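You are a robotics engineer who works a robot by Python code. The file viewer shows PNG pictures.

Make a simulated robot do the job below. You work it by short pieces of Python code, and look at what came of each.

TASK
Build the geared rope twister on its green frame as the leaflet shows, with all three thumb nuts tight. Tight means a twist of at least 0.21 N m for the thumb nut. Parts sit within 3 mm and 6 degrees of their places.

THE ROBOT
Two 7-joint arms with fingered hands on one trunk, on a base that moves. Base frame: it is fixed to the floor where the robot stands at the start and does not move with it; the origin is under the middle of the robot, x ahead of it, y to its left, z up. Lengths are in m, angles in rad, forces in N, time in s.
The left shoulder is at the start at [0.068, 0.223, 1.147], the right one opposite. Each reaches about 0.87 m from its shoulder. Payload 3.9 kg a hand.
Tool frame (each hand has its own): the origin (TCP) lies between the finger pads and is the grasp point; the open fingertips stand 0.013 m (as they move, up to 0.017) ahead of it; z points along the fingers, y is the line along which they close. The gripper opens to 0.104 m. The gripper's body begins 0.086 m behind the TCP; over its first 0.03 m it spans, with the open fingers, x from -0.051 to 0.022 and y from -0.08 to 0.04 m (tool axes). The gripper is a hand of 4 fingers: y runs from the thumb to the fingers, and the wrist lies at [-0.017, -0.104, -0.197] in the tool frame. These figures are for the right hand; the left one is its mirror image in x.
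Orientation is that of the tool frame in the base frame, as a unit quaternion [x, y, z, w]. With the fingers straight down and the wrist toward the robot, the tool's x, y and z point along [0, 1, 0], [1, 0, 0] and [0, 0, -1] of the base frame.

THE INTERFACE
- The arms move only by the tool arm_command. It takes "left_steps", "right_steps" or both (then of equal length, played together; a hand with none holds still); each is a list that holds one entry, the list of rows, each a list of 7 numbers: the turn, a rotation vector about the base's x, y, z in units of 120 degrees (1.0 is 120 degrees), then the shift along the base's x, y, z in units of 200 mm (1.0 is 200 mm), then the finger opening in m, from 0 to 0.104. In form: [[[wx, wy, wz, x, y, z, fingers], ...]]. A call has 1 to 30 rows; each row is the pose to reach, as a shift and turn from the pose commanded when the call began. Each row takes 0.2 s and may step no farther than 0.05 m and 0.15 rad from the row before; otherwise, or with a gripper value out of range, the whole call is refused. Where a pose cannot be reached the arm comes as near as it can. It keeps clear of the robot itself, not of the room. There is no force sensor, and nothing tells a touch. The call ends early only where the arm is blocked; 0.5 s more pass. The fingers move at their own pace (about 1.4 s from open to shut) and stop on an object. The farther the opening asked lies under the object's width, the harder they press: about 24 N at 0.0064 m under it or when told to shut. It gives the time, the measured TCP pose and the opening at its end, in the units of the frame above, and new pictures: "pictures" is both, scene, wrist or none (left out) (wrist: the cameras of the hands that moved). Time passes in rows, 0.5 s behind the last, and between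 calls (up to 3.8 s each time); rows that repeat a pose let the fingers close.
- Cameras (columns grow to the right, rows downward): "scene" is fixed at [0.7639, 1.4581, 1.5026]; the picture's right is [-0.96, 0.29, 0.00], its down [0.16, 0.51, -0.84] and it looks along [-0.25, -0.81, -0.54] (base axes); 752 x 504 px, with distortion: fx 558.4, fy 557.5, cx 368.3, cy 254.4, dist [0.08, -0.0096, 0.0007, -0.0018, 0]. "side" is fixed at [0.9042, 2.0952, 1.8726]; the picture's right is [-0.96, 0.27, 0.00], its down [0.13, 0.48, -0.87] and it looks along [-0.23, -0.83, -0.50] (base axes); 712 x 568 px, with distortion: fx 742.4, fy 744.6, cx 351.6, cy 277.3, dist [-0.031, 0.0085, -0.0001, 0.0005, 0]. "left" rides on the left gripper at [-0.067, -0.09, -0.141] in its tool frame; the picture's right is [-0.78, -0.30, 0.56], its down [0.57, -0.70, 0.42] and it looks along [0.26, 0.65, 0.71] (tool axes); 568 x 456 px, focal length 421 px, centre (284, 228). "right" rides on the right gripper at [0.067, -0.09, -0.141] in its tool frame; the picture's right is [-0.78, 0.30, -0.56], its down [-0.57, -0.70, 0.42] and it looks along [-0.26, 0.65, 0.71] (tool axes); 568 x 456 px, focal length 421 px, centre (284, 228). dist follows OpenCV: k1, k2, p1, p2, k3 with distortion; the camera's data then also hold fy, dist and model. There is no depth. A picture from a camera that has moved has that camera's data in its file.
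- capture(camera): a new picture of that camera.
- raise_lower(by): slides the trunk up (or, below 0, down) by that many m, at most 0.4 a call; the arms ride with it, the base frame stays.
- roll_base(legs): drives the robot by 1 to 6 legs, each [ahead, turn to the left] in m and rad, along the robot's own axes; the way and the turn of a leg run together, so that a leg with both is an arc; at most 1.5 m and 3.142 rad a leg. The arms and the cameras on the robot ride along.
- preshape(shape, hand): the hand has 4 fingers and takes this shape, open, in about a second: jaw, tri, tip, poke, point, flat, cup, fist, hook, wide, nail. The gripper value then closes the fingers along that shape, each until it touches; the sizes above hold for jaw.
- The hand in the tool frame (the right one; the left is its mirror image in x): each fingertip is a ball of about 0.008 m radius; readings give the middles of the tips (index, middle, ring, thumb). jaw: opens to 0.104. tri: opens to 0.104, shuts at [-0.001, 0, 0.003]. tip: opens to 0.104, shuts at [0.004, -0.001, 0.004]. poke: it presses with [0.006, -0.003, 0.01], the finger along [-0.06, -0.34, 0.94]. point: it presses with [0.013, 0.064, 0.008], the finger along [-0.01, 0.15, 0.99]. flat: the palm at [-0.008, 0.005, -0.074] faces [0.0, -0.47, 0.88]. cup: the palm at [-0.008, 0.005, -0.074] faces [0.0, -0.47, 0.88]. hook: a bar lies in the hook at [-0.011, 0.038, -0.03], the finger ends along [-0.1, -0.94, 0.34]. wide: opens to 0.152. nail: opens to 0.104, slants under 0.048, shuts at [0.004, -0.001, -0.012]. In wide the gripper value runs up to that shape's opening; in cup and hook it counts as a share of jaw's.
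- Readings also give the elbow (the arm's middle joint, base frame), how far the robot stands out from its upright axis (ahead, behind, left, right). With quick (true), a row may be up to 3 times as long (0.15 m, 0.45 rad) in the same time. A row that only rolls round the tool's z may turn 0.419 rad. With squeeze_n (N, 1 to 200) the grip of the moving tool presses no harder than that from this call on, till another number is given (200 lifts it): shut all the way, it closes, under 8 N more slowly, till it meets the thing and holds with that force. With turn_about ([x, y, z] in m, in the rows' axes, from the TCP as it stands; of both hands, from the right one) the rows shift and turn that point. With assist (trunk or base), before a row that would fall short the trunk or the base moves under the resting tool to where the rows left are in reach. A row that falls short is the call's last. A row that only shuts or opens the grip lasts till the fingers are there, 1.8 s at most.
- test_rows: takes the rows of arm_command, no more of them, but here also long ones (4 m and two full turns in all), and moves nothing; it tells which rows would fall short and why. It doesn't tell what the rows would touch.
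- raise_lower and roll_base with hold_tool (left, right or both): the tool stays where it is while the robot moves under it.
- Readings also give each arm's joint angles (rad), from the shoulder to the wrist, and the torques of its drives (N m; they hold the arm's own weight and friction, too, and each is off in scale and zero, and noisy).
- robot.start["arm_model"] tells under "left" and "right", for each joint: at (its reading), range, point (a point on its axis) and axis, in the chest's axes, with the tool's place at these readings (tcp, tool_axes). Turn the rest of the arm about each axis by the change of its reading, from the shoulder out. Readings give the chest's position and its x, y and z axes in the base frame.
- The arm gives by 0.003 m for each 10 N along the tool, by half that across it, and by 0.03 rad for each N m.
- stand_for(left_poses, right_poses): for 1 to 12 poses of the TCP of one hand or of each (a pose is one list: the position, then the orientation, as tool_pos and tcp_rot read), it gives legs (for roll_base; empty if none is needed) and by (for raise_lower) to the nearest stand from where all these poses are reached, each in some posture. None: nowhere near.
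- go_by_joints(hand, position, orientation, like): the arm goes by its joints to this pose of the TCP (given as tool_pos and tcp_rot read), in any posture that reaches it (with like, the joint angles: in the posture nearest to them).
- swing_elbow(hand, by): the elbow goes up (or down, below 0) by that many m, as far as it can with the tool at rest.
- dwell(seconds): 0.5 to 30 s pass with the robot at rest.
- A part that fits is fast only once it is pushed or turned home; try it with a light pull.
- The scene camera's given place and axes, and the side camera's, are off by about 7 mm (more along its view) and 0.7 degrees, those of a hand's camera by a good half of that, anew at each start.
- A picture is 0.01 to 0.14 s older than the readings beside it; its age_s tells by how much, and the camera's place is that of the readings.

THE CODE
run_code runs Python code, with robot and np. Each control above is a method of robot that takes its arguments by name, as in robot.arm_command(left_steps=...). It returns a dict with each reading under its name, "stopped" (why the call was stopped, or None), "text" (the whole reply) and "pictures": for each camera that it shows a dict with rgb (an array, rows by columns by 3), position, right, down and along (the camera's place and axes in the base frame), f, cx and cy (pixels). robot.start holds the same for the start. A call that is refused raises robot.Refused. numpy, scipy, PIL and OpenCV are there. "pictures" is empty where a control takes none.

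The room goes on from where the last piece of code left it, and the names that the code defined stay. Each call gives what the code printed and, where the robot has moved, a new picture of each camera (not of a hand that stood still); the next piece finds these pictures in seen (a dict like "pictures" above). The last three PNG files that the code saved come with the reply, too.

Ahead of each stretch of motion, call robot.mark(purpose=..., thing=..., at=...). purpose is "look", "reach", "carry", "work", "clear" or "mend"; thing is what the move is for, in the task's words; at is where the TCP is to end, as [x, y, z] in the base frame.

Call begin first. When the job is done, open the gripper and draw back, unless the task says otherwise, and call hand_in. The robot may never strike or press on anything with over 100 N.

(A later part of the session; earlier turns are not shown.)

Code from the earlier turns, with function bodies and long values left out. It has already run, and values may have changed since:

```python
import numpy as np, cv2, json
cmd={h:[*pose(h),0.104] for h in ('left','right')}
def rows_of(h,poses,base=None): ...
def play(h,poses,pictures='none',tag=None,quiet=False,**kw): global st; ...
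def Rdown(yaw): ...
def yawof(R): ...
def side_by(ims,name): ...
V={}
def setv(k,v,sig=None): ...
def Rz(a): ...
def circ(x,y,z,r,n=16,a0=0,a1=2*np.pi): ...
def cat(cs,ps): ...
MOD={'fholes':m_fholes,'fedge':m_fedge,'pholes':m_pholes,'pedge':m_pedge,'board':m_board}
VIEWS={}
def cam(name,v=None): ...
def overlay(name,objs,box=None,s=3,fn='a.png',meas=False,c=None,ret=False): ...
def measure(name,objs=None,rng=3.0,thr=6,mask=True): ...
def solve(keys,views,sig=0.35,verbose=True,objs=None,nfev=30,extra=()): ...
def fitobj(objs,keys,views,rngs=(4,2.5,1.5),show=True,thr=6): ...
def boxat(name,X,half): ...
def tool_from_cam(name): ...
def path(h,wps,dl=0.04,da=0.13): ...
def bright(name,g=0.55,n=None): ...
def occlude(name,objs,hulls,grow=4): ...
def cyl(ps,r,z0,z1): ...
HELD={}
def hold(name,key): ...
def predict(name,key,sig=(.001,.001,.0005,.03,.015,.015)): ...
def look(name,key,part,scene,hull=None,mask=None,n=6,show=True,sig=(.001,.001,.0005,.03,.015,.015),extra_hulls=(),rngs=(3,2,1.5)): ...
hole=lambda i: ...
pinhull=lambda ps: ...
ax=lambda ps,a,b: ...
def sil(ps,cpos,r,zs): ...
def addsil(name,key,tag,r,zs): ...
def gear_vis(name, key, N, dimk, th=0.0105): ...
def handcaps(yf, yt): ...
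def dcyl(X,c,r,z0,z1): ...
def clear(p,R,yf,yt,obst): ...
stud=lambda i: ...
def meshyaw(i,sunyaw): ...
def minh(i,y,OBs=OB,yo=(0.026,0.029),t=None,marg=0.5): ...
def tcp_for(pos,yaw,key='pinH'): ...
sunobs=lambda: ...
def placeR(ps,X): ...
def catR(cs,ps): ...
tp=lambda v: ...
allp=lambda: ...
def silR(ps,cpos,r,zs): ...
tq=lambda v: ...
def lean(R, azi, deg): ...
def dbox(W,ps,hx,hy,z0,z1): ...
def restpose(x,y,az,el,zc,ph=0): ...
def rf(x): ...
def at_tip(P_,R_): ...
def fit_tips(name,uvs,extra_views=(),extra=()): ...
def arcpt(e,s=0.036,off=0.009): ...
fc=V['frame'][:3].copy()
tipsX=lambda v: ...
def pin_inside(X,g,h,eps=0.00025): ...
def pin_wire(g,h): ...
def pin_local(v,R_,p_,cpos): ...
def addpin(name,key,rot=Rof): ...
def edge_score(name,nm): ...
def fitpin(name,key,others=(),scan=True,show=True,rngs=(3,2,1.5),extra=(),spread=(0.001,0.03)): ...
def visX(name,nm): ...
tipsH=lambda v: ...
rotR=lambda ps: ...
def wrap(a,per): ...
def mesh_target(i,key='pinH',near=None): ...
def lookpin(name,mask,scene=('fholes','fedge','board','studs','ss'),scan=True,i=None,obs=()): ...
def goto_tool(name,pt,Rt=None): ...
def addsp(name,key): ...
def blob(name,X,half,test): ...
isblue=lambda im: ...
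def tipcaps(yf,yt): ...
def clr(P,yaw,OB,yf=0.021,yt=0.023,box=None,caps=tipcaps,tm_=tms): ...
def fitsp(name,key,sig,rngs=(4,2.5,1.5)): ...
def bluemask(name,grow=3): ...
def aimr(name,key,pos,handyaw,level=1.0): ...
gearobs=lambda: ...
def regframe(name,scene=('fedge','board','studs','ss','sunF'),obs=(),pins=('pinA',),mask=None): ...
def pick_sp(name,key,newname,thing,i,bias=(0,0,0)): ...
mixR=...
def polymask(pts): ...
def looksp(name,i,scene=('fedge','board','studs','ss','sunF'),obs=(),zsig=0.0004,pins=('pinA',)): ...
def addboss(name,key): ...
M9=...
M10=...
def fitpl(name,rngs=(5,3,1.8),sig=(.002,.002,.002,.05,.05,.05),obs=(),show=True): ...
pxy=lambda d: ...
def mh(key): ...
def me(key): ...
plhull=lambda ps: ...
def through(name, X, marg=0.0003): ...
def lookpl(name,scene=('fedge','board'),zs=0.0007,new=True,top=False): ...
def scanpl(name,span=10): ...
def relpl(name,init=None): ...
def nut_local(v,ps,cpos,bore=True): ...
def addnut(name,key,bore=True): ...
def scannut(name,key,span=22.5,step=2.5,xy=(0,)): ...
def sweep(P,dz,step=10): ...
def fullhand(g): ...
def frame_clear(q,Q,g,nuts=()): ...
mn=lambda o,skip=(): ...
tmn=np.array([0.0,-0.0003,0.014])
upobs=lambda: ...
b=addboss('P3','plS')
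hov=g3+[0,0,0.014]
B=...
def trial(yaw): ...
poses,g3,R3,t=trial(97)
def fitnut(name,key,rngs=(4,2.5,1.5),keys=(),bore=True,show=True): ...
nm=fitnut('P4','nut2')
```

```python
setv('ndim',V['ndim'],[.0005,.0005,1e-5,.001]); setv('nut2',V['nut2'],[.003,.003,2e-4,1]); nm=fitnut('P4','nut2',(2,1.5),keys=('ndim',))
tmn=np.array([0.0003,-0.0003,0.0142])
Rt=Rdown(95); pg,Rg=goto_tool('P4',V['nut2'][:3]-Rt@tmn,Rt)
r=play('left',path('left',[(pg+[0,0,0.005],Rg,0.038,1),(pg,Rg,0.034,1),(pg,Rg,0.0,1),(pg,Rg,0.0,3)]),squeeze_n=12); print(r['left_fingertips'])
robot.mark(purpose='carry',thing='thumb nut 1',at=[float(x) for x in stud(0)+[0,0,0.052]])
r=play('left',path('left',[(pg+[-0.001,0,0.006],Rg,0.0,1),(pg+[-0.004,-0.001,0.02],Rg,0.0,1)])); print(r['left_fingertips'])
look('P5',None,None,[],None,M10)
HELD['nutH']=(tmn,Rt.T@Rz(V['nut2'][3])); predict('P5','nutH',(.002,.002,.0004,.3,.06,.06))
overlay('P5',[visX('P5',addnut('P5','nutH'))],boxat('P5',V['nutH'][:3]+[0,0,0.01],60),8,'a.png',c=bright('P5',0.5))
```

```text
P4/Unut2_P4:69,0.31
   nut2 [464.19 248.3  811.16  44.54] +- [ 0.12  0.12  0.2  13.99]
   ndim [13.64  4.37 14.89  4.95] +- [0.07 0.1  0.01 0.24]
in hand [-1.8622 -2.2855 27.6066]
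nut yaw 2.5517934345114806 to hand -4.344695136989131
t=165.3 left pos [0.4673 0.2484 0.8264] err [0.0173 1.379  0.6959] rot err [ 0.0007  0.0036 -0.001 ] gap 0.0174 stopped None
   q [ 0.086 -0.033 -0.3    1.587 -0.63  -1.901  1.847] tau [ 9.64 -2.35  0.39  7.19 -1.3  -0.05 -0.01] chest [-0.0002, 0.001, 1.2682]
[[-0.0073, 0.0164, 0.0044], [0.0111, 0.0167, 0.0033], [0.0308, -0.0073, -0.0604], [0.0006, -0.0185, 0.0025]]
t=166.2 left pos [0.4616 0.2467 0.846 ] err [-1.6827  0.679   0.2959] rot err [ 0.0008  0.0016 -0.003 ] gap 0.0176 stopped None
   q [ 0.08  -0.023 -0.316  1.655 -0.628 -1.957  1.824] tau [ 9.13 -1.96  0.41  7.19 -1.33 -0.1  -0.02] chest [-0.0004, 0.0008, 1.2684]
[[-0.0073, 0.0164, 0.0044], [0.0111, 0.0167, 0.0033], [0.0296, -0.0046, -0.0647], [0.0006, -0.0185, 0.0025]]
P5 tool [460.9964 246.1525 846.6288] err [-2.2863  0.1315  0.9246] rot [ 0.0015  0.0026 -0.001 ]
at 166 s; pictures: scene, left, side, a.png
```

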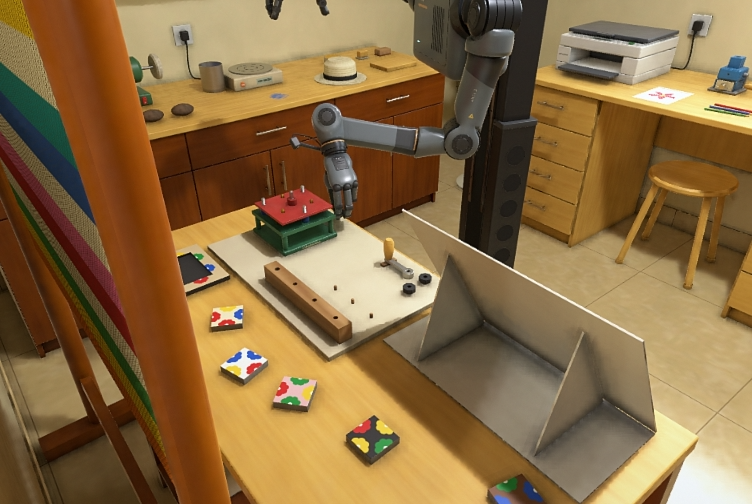

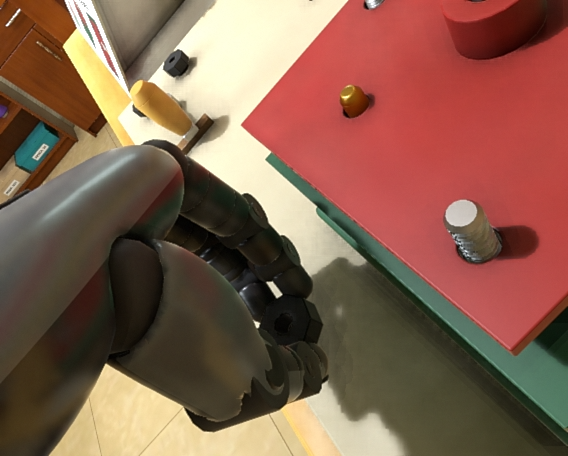

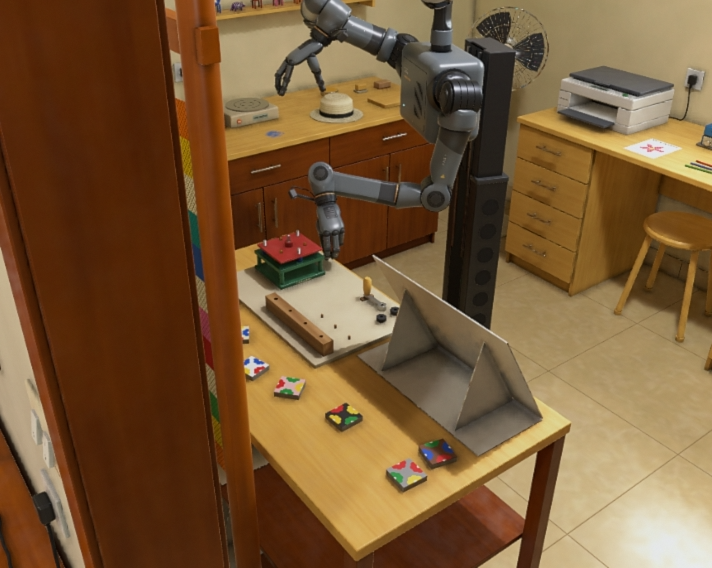

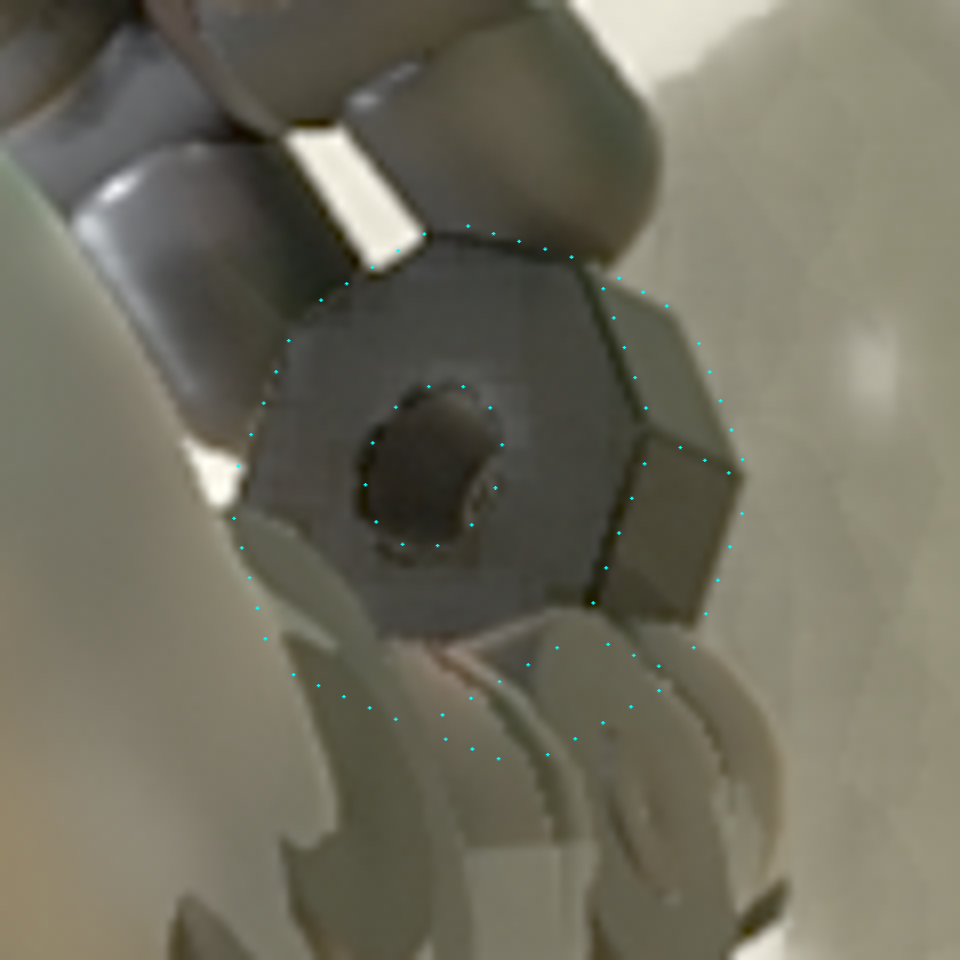

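```python
M11=polymask([(0,195),(150,135),(175,145),(268,200),(305,250),(316,280),(310,292),(290,290),(272,293),(258,312),(258,326),(270,332),(277,344),(292,342),(303,339),(322,342),(331,360),(331,385),(318,396),(282,410),(208,434),(185,418),(110,362),(40,456),(0,456)])
VIEWS['P5']['mask']=M11
nm=fitnut('P5','nutH',(3,2,1.5))
overlay('P5',[nm],boxat('P5',V['nutH'][:3]+[0,0,0.01],60),8,'b.png',c=bright('P5',0.5),meas=True)
ph,Rh=aimr('P5','nutH',stud(0)+[0,0,0.0403+0.0045],75,0.8)
p,R,_=cmd['left']
poses=path('left',[(p+[-0.003,-0.001,0.03],mixR(R,Rh,0.35),0.0,1),(p+[0.0,-0.003,0.06],mixR(R,Rh,0.7),0.0,1),(p+[0.015,-0.01,0.083],Rh,0.0,1),(ph+[-0.03,0.014,0.008],Rh,0.0,1),(ph+[-0.009,0.004,0.003],Rh,0.0,1),(ph,Rh,0.0,1),(ph,Rh,0.0,1)])
t=robot.test_rows(left_steps=rows_of('left',poses))['text']; print(t[:200],[mn(frame_clear(q,Q,0.018)) for q,Q,_ in poses])
def rolltest(P,y0,y1,pre,step=20,g=0.0):
    ys=np.linspace(y0,y1,int(np.ceil(abs(y1-y0)/step))+1)[1:]
    return robot.test_rows(left_steps=rows_of('left',pre+[(P,Rdown(y),g) for y in ys]))['text']
print(rolltest(stud(0)+[0,0,0.05],75,-165,poses+[(stud(0)+[0,0,0.05],Rdown(75),0)])[:300])
```

```text
P5/UnutH_P5:48,0.34
   nutH [460.03 245.93 832.39  96.48   1.7   27.42] +- [ 0.25  0.34  0.37 15.03 17.61 12.95]
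in hand [ 1.002  -0.1416 14.2377]
nut yaw 5.527645219568268 to hand 0.48299307524698065
every row is in reach
left fingertips at the last pose, as now bent (base frame): [[0.556, 0.224, 0.927], [0.538, 0.23, 0.927], [0.512, 0.214, 0.994], [0.539, 0.192, 0.928]] [(12.5, 'frame'), (16.5, 'plate'), (25.1, 'plate'), (25.7, 's0'), (13.3, 's0'), (11.4, 's0'), (11.4, 's0')]
left hand would fall short: row 16 (row 16: the arm would meet the robot's body; short by 0.0 m and 3.211 rad; another posture of the arm reaches the last pose; with assist the robot looks for a place from which the rows are in reach)
left fingertips at the last pose, as now bent (base frame): [[0.5
at 166 s; pictures: scene, side, b.png
```

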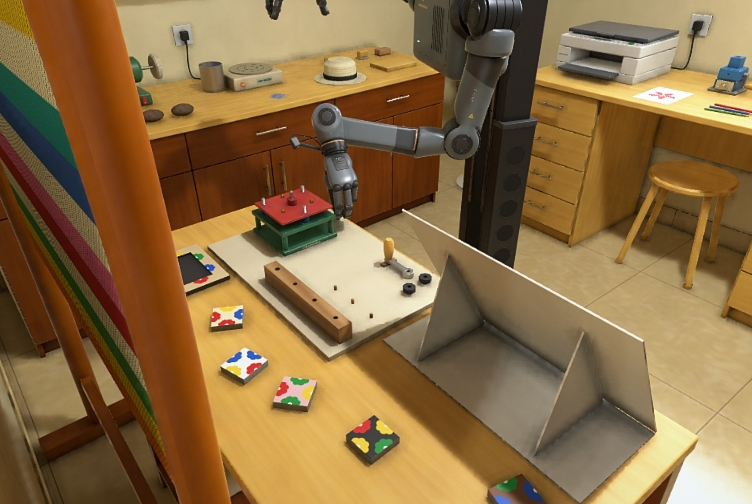

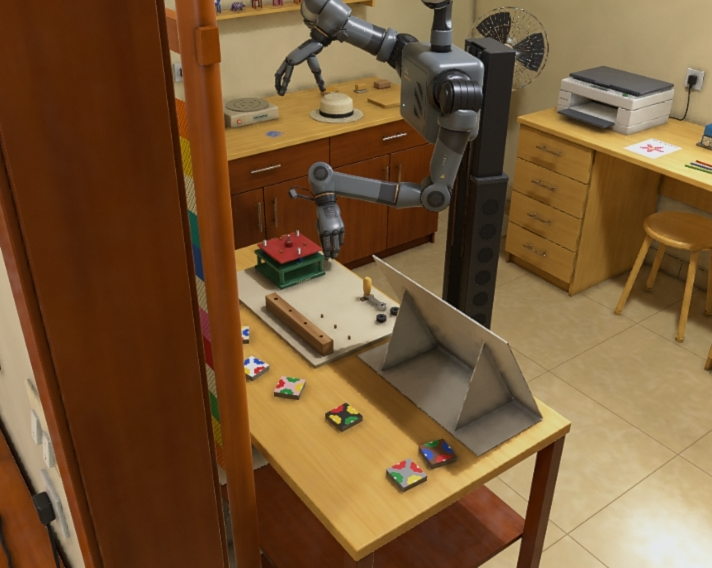

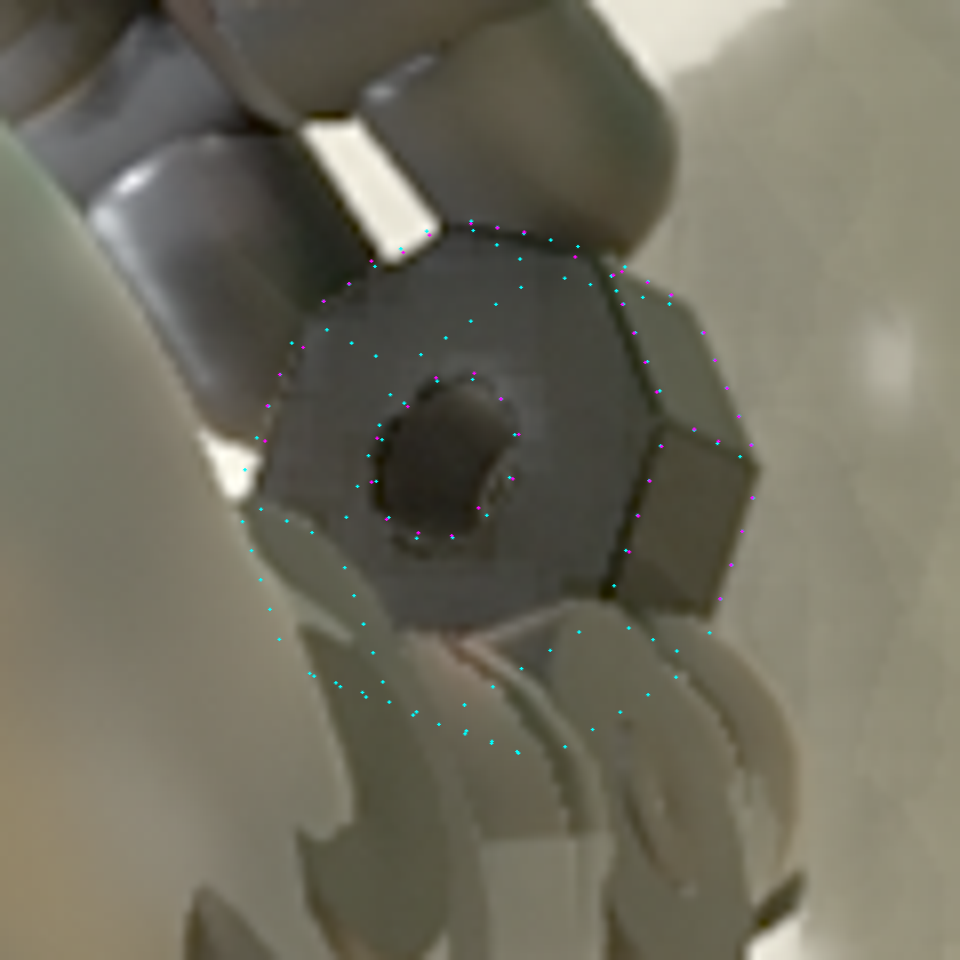

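```python
r=play('left',poses); print(r['left_fingertips'])
def regtop(name,nuts=(),obs=(),mask=None,scene=('stop2','board','fedge','Sedge','pintops','boss'),rngs=(4,2.5,1.5),show=True):
    w=VIEWS[name]; w['mask']=M11 if mask is None else mask
    nh=[cyl(V[k],0.0145,0,0.015) for k in nuts]+list(obs); b=addboss(name,'plS'); sc=[b if s=='boss' else s for s in scene]
    occlude(name,['fedge'],[plhull(V['plS'])]+upobs()+gearobs()+nh,3); occlude(name,['board'],[plhull(V['plS'])]+upobs()+nh); occlude(name,['Sedge'],upobs()+nh,3)
    occlude(name,[b],[cyl(np.r_[fc,0],0.005,0.039,0.056)]+nh,2); occlude(name,['stop2','pintops'],nh+upobs()[6:],2)
    # frame and plate edges whose side face shows are double edges: leave them out
    c=Rz(V['frame'][3]).T@(cam(name)['position']-fc)
    for o,hs in (('fedge',0.072),('Sedge',0.066)):
        Xl=(MOD[o](V)[0]-fc)@Rz(V['frame'][3]); T=MOD[o](V)[1]@Rz(V['frame'][3]); n=np.c_[np.abs(T[:,1])*np.sign(Xl[:,0]),np.abs(T[:,0])*np.sign(Xl[:,1])].round()
        out=((c[:2]-Xl[:,:2])*n).sum(1); w['use'][o]&=(out<0)|(out>0.07)
    fitobj(sc,['d_'+name],[name],rngs,show,thr=3)
    p,R=tool_from_cam(name); print('tool err',(p-cmd['left'][0])*1000); return sc
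def looknut(name,i,zs=0.0004,others=(),scan=False,mask=None,bore=True,new=True,ts=0.04,ys=0.2):
    if new: look(name,'nutH',None,[],lambda ps:cyl(ps,0.014,0,0.015),M11)
    sc=regtop(name,['nutH']+list(others),mask=mask)
    predict(name,'nutH',(.002,.002,zs,ys,ts,ts))
    if scan: print('scan',scannut(name,'nutH'))
    nm=fitnut(name,'nutH',(3,2,1.5),bore=bore)
    print('base-stud',(V['nutH'][:3]-stud(i))*1000,'tilt',np.degrees(V['nutH'][4:]))
    return nm,sc
def shownut(name,nm,sc):
    a=overlay(name,[visX(name,nm)],boxat(name,V['nutH'][:3]+[0,0,0.005],55),7.5,ret=True,c=bright(name,0.5))
    b=overlay(name,[visX(name,s) for s in sc],(150,0,568,456),1.8,ret=True,c=bright(name,0.7)); side_by([a,b],'a.png')
nm,sc=looknut('P6',0); shownut('P6',nm,sc)
```

```text
t=167.8 left pos [0.543  0.2108 0.9307] err [-1.2353  0.0794 -0.0097] rot err [0.0002 0.0045 0.0009] gap 0.0163 stopped None
   q [ 0.319  0.023 -0.347  1.651 -0.546 -1.958  1.527] tau [12.79 -1.75  1.67  6.6  -1.22  0.23  0.06] chest [-0.0001, 0.0011, 1.2683]
[[-0.0073, 0.0164, 0.0044], [0.0111, 0.0167, 0.0033], [0.0296, -0.0046, -0.0647], [0.0006, -0.0185, 0.0025]]
P6 tool [541.4073 208.644  931.0092] err [-2.828  -2.0766  0.2995] rot [ 0.0017  0.0042 -0.0018]
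P6/stop2:20,0.26 P6/board:15,0.41 P6/fedge:30,0.17 P6/Sedge:45,0.31 P6/pintops:23,0.78 P6/BplS_P6:33,0.49
   d_P6 [-0.74  0.16  0.09 -2.46 -0.27  2.  ] +- [0.26 0.21 0.19 0.85 1.08 0.72]
tool err [-3.0529 -1.4998  0.615 ]
P6/UnutH_P6:50,0.46
   nutH [ 540.98  208.94  917.03 -267.97   -5.07  -23.7 ] +- [ 0.23  0.37  0.38 14.58 14.41 14.38]
in hand [ 0.4504 -0.3033 14.2864]
nut yaw -15.353648704357886 to hand -0.2500383550054437
base-stud [-0.2694 -1.9174 44.4544] tilt [-0.2903 -1.3581]
at 168 s; pictures: scene, left, side, a.png
```

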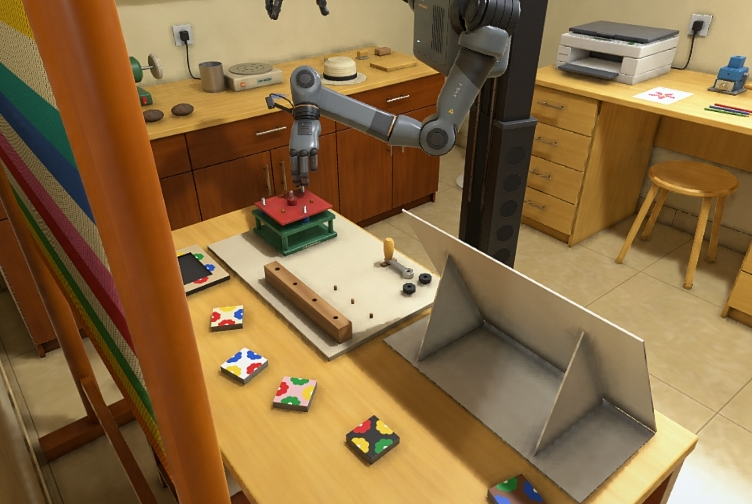

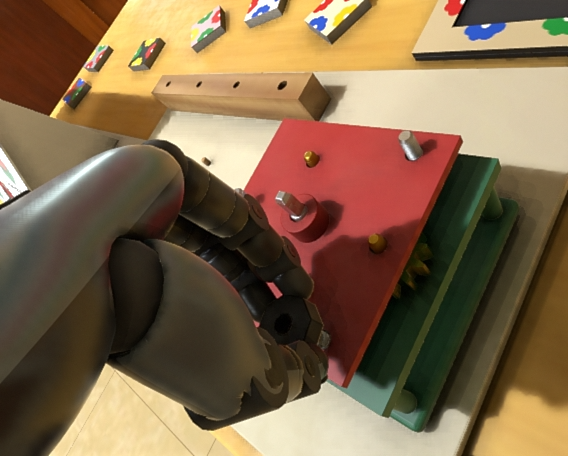

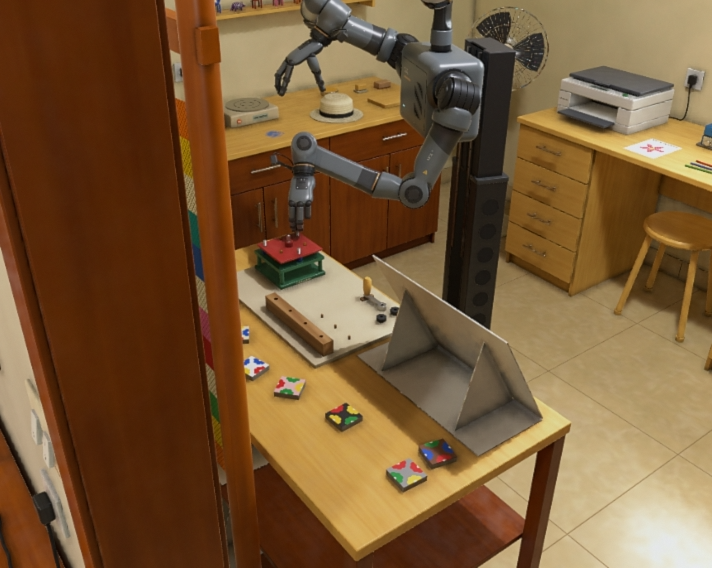

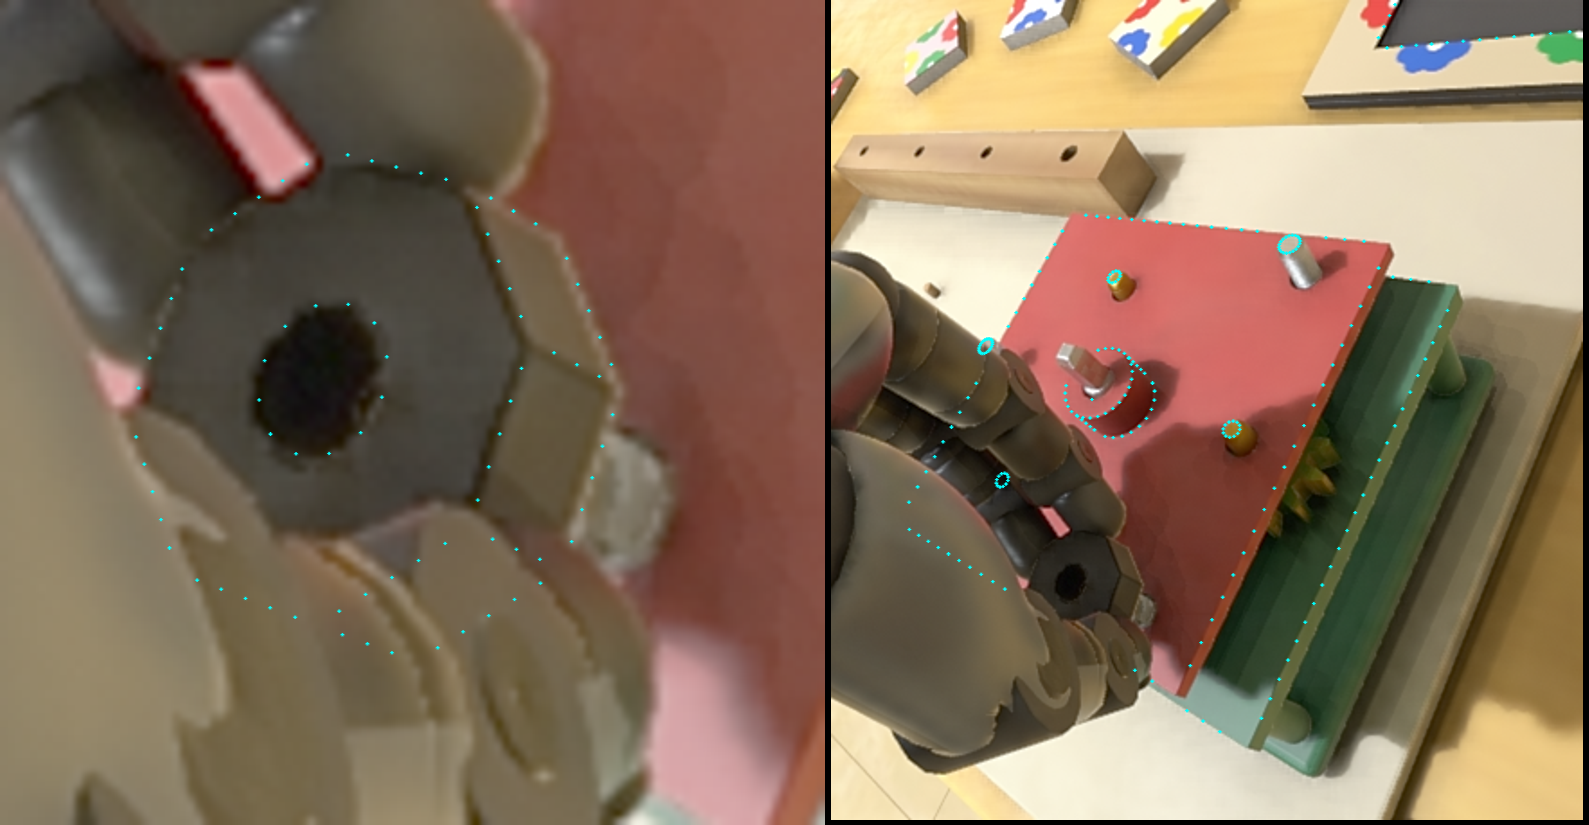

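```python
inh=np.array([0.0006,-0.00025,0.01425]); Rt=Rdown(75)
p1,R1=goto_tool('P6',stud(0)+[0,0,0.0403+0.001]-Rt@inh,Rt); p1[:2]-=0.15*(p1-cmd['left'][0])[:2]
r=play('left',path('left',[(p1,R1,0.0,1)]))
nm,sc=looknut('P7',0,ts=0.015)
e=(V['nutH'][:3]-stud(0))[:2]; last='P7'
if np.linalg.norm(e)<0.001:
    p2=p1-np.r_[0.5*e,0]
    r=play('left',path('left',[(p2+[0,0,-0.004],R1,0.0,1),(p2+[0,0,-0.007],R1,0.0,1)]))
    nm,sc=looknut('P8',0,zs=0.001,ts=0.02); last='P8'
shownut(last,nm,sc)
```

```text
t=168.4 left pos [0.5447 0.2117 0.9281] err [-0.1399 -0.4835  0.5871] rot err [ 0.0007 -0.0022 -0.0029] gap 0.0163 stopped None
   q [ 0.33   0.023 -0.342  1.628 -0.541 -1.96   1.522] tau [12.55 -1.13  1.41  6.94 -1.22  0.13 -0.03] chest [0.0008, 0.0001, 1.267]
P7 tool [542.3176 211.7645 927.5071] err [-2.5223 -0.4189 -0.0058] rot [-0.0006 -0.0016 -0.0031]
P7/stop2:20,0.36 P7/board:14,0.27 P7/fedge:30,0.35 P7/Sedge:44,0.31 P7/pintops:23,0.69 P7/BplS_P7:30,0.50
   d_P7 [ 0.12  0.16 -1.05 -2.39 -1.89  1.44] +- [0.26 0.2  0.19 0.85 1.11 0.73]
tool err [-1.9014 -1.1947  0.5086]
P7/UnutH_P7:50,0.36
   nutH [ 542.57  210.64  913.83 -269.75   -0.8   -10.57] +- [ 0.18  0.33  0.38 13.57 10.25 10.45]
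in hand [ 0.3584 -0.4077 14.1891]
nut yaw -15.455685755052219 to hand -0.31854144671783047
base-stud [ 1.3255 -0.2169 41.2531] tilt [-0.0459 -0.6055]
at 168 s; pictures: scene, left, side, a.png
```

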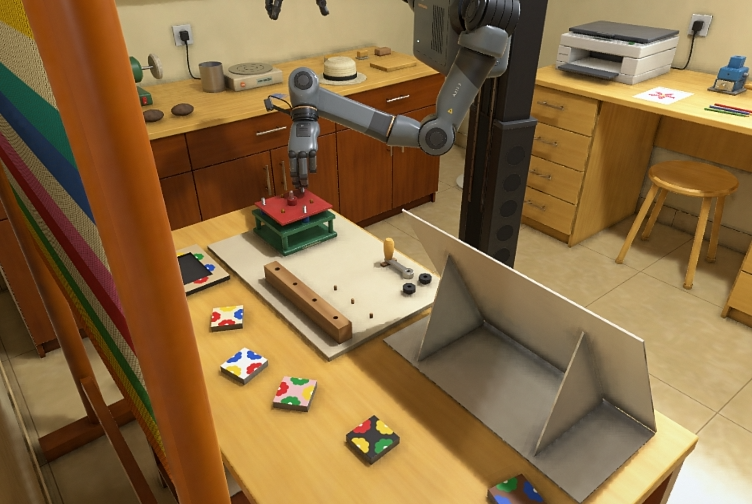

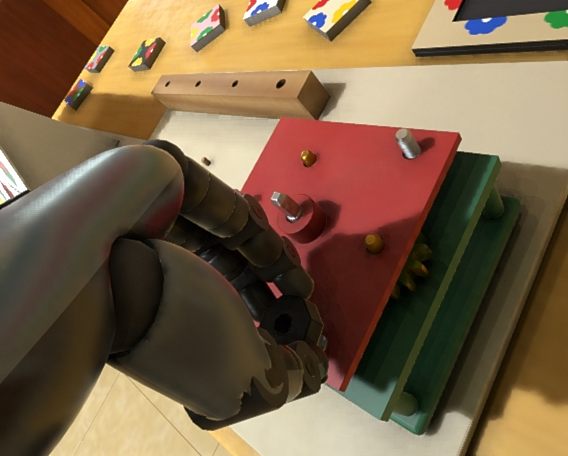

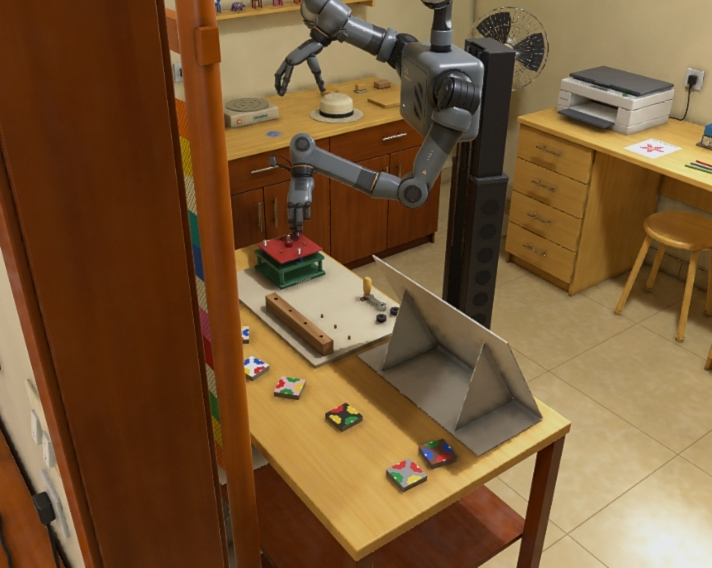

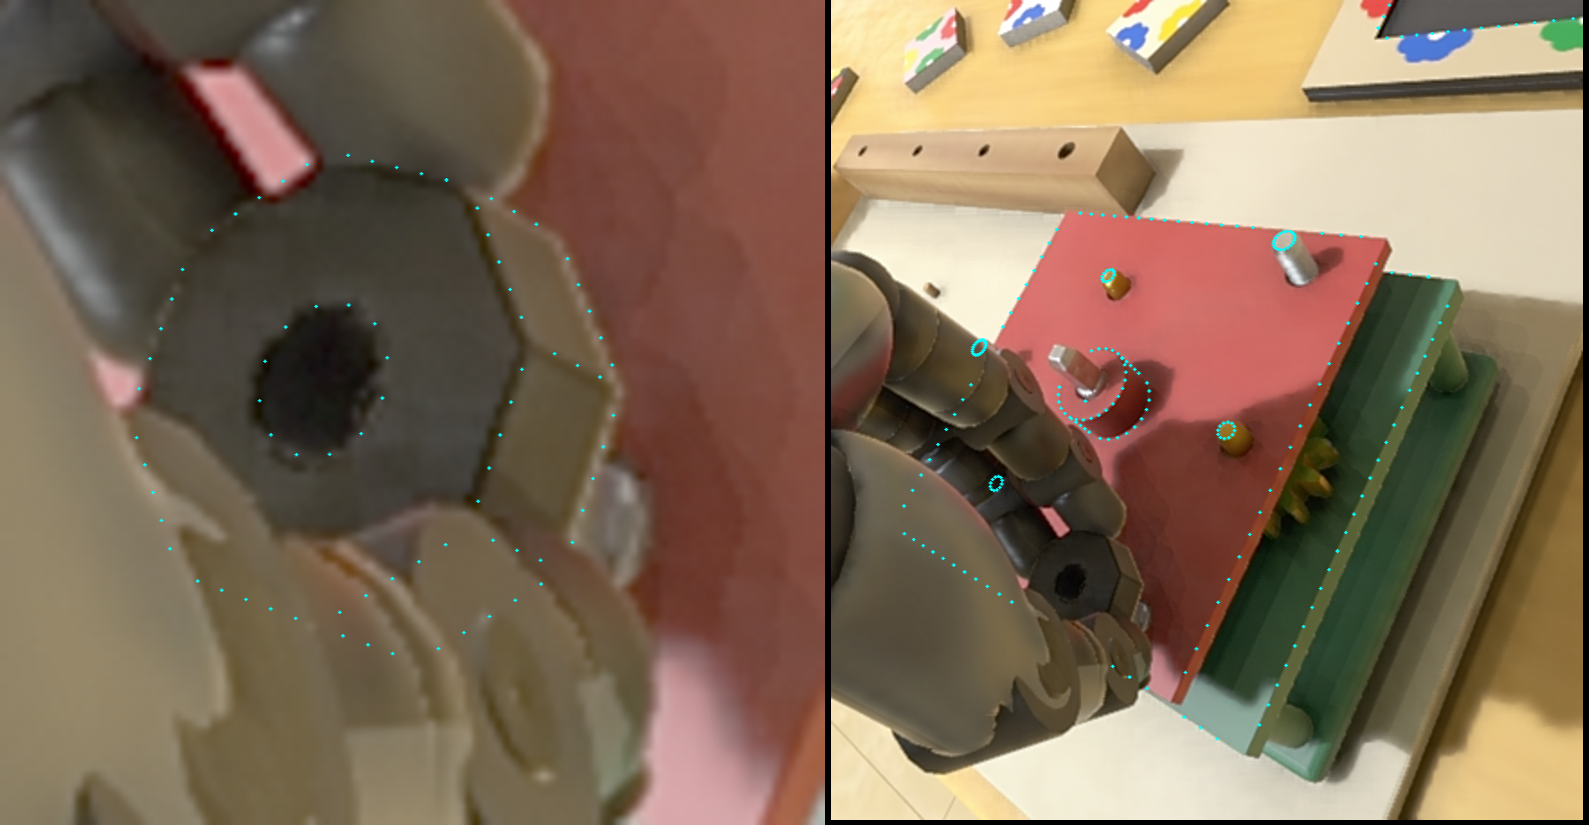

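```python
p,R,_=cmd['left']; p2=p+[-0.001,0.0001,0]
r=play('left',path('left',[(p2+[0,0,-0.0005],R,0.0,1),(p2+[0,0,-0.005],R,0.0,1)]))
nm,sc=looknut('P8',0,zs=0.001,ts=0.02); shownut('P8',nm,sc); print(r['left_fingertips'])
```

```text
t=169.0 left pos [0.5438 0.2119 0.922 ] err [-0.0399 -0.3835 -0.5129] rot err [ 0.0007 -0.0022 -0.0029] gap 0.0169 stopped None
   q [ 0.321  0.023 -0.344  1.621 -0.541 -1.946  1.529] tau [12.1  -1.68  1.59  7.01 -1.36  0.22  0.05] chest [0.0006, -0.0002, 1.267]
P8 tool [542.2633 212.1148 921.4106] err [-1.5765 -0.1686 -1.1023] rot [ 0.0013 -0.0016 -0.0026]
P8/stop2:20,0.24 P8/board:11,0.32 P8/fedge:30,0.18 P8/Sedge:45,0.23 P8/pintops:22,0.80 P8/BplS_P8:29,0.53
   d_P8 [-0.27  0.5  -1.43 -1.13 -1.75  0.56] +- [0.25 0.2  0.18 0.85 1.11 0.73]
tool err [-1.6356 -1.3264 -0.275 ]
P8/UnutH_P8:50,0.36
   nutH [ 541.92  210.74  908.02 -269.03   -7.6    -8.49] +- [ 0.24  0.62  0.74 14.5  12.35 11.82]
in hand [ 0.2911 -0.2701 14.2144]
nut yaw -15.414362855243834 to hand -0.31170960896074007
base-stud [ 0.6734 -0.1178 35.4445] tilt [-0.4356 -0.4864]
[[-0.0073, 0.0164, 0.0044], [0.0111, 0.0167, 0.0033], [0.0296, -0.0046, -0.0647], [0.0006, -0.0185, 0.0025]]
at 169 s; pictures: scene, left, side, a.png
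```

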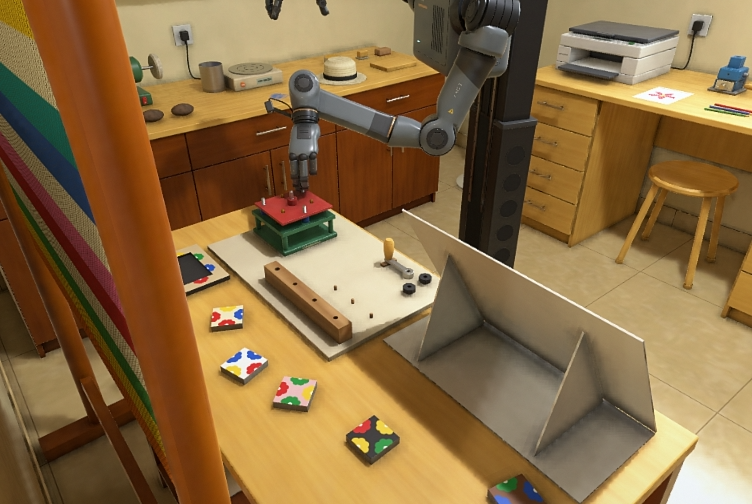

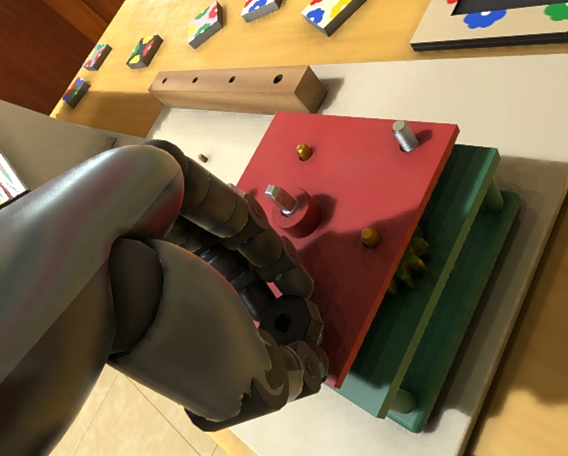

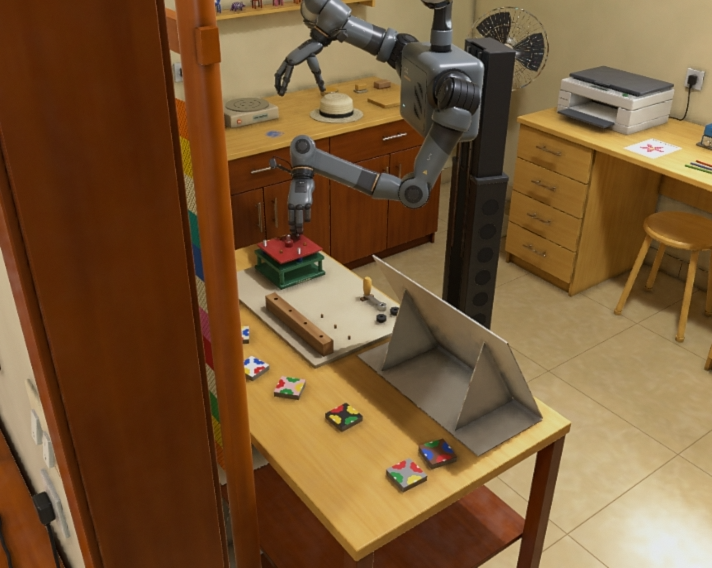

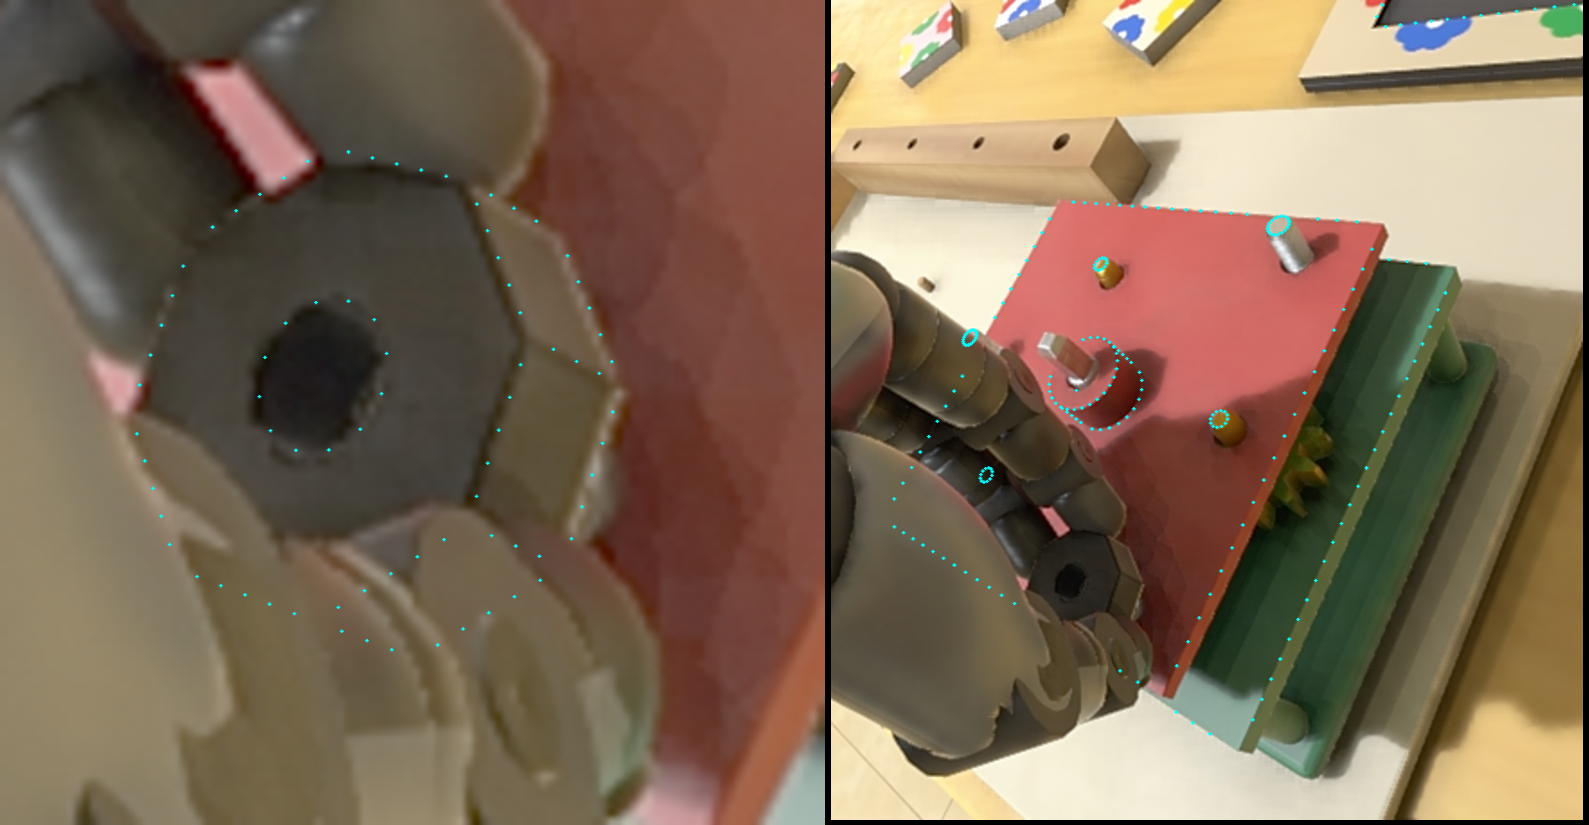

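```python
p,R,_=cmd['left']
r=play('left',path('left',[(p+[-0.0003,0,-0.003],R,0.0,1)]))
nm,sc=looknut('P9',0,zs=0.001,ts=0.02); last='P9'
if V['nutH'][2]-fc[2]<0.0335 and r['left_tool_pos'][2]-cmd['left'][0][2]<0.001:
    r=play('left',path('left',[(p+[-0.0003,0,-0.006],R,0.0,1)]))
    nm,sc=looknut('Q1',0,zs=0.001,ts=0.02); last='Q1'
shownut(last,nm,sc); print(r['left_fingertips'])
```

```text
t=169.5 left pos [0.5431 0.2117 0.9197] err [-0.4399 -0.5835  0.1871] rot err [ 0.0007 -0.0022 -0.0029] gap 0.0169 stopped None
   q [ 0.318  0.023 -0.346  1.616 -0.541 -1.939  1.534] tau [12.12 -1.53  1.62  6.87 -1.44  0.19  0.03] chest [0.0005, -0.0001, 1.267]
P9 tool [542.2126 209.8873 919.1411] err [-1.3273 -2.3961 -0.3718] rot [-0.0004 -0.0013 -0.0006]
P9/stop2:20,0.32 P9/board:8,0.68 P9/fedge:30,0.28 P9/Sedge:45,0.33 P9/pintops:23,0.99 P9/BplS_P9:26,0.48
   d_P9 [-0.52 -0.    0.31 -2.5  -1.83 -0.6 ] +- [0.26 0.22 0.18 0.96 1.13 0.78]
tool err [-1.1799 -1.7712 -0.3486]
P9/UnutH_P9:51,0.26
   nutH [ 542.19  209.67  905.57 -258.64  -11.12   -8.84] +- [ 0.22  0.58  0.71 14.2  11.9  11.57]
in hand [ 0.013  -0.8301 13.5992]
nut yaw -14.819197884710048 to hand 0.2599105967025679
base-stud [ 0.9441 -1.1873 32.989 ] tilt [-0.6374 -0.5065]
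t=170.0 left pos [0.5431 0.2117 0.9171] err [-0.4399 -0.5835  0.5871] rot err [ 0.0005 -0.0042 -0.0029] gap 0.0169 stopped None
   q [ 0.316  0.023 -0.346  1.613 -0.541 -1.934  1.538] tau [11.82 -0.57  2.01  6.64 -1.44  0.26  0.07] chest [-0.0004, 0.0002, 1.2676]
Q1 tool [543.3954 210.9263 917.2553] err [-0.1445 -1.3571  0.7424] rot [-0.0005 -0.003  -0.0019]
Q1/stop2:19,0.26 Q1/board:7,1.13 Q1/fedge:30,0.27 Q1/Sedge:45,0.21 Q1/pintops:22,0.97 Q1/BplS_Q1:27,0.47
   d_Q1 [-0.51  0.91 -0.14 -0.77 -0.8  -0.88] +- [0.26 0.25 0.18 1.1  1.16 0.81]
tool err [-0.9726 -1.6451  0.7181]
Q1/UnutH_Q1:48,0.25
   nutH [ 542.29  208.92  904.58 -258.25    6.94   -3.34] +- [ 0.22  0.57  0.7  13.   12.05 11.79]
in hand [-0.1064 -1.7025 12.656 ]
nut yaw -14.796352183962801 to hand 0.2917868873137479
base-stud [ 1.037  -1.9384 32.0023] tilt [ 0.3977 -0.1913]
[[-0.0082, 0.0147, 0.004], [0.0111, 0.0158, 0.0038], [0.0296, -0.0046, -0.0647], [0.0006, -0.0185, 0.0025]]
at 170 s; pictures: scene, left, side, a.png
```

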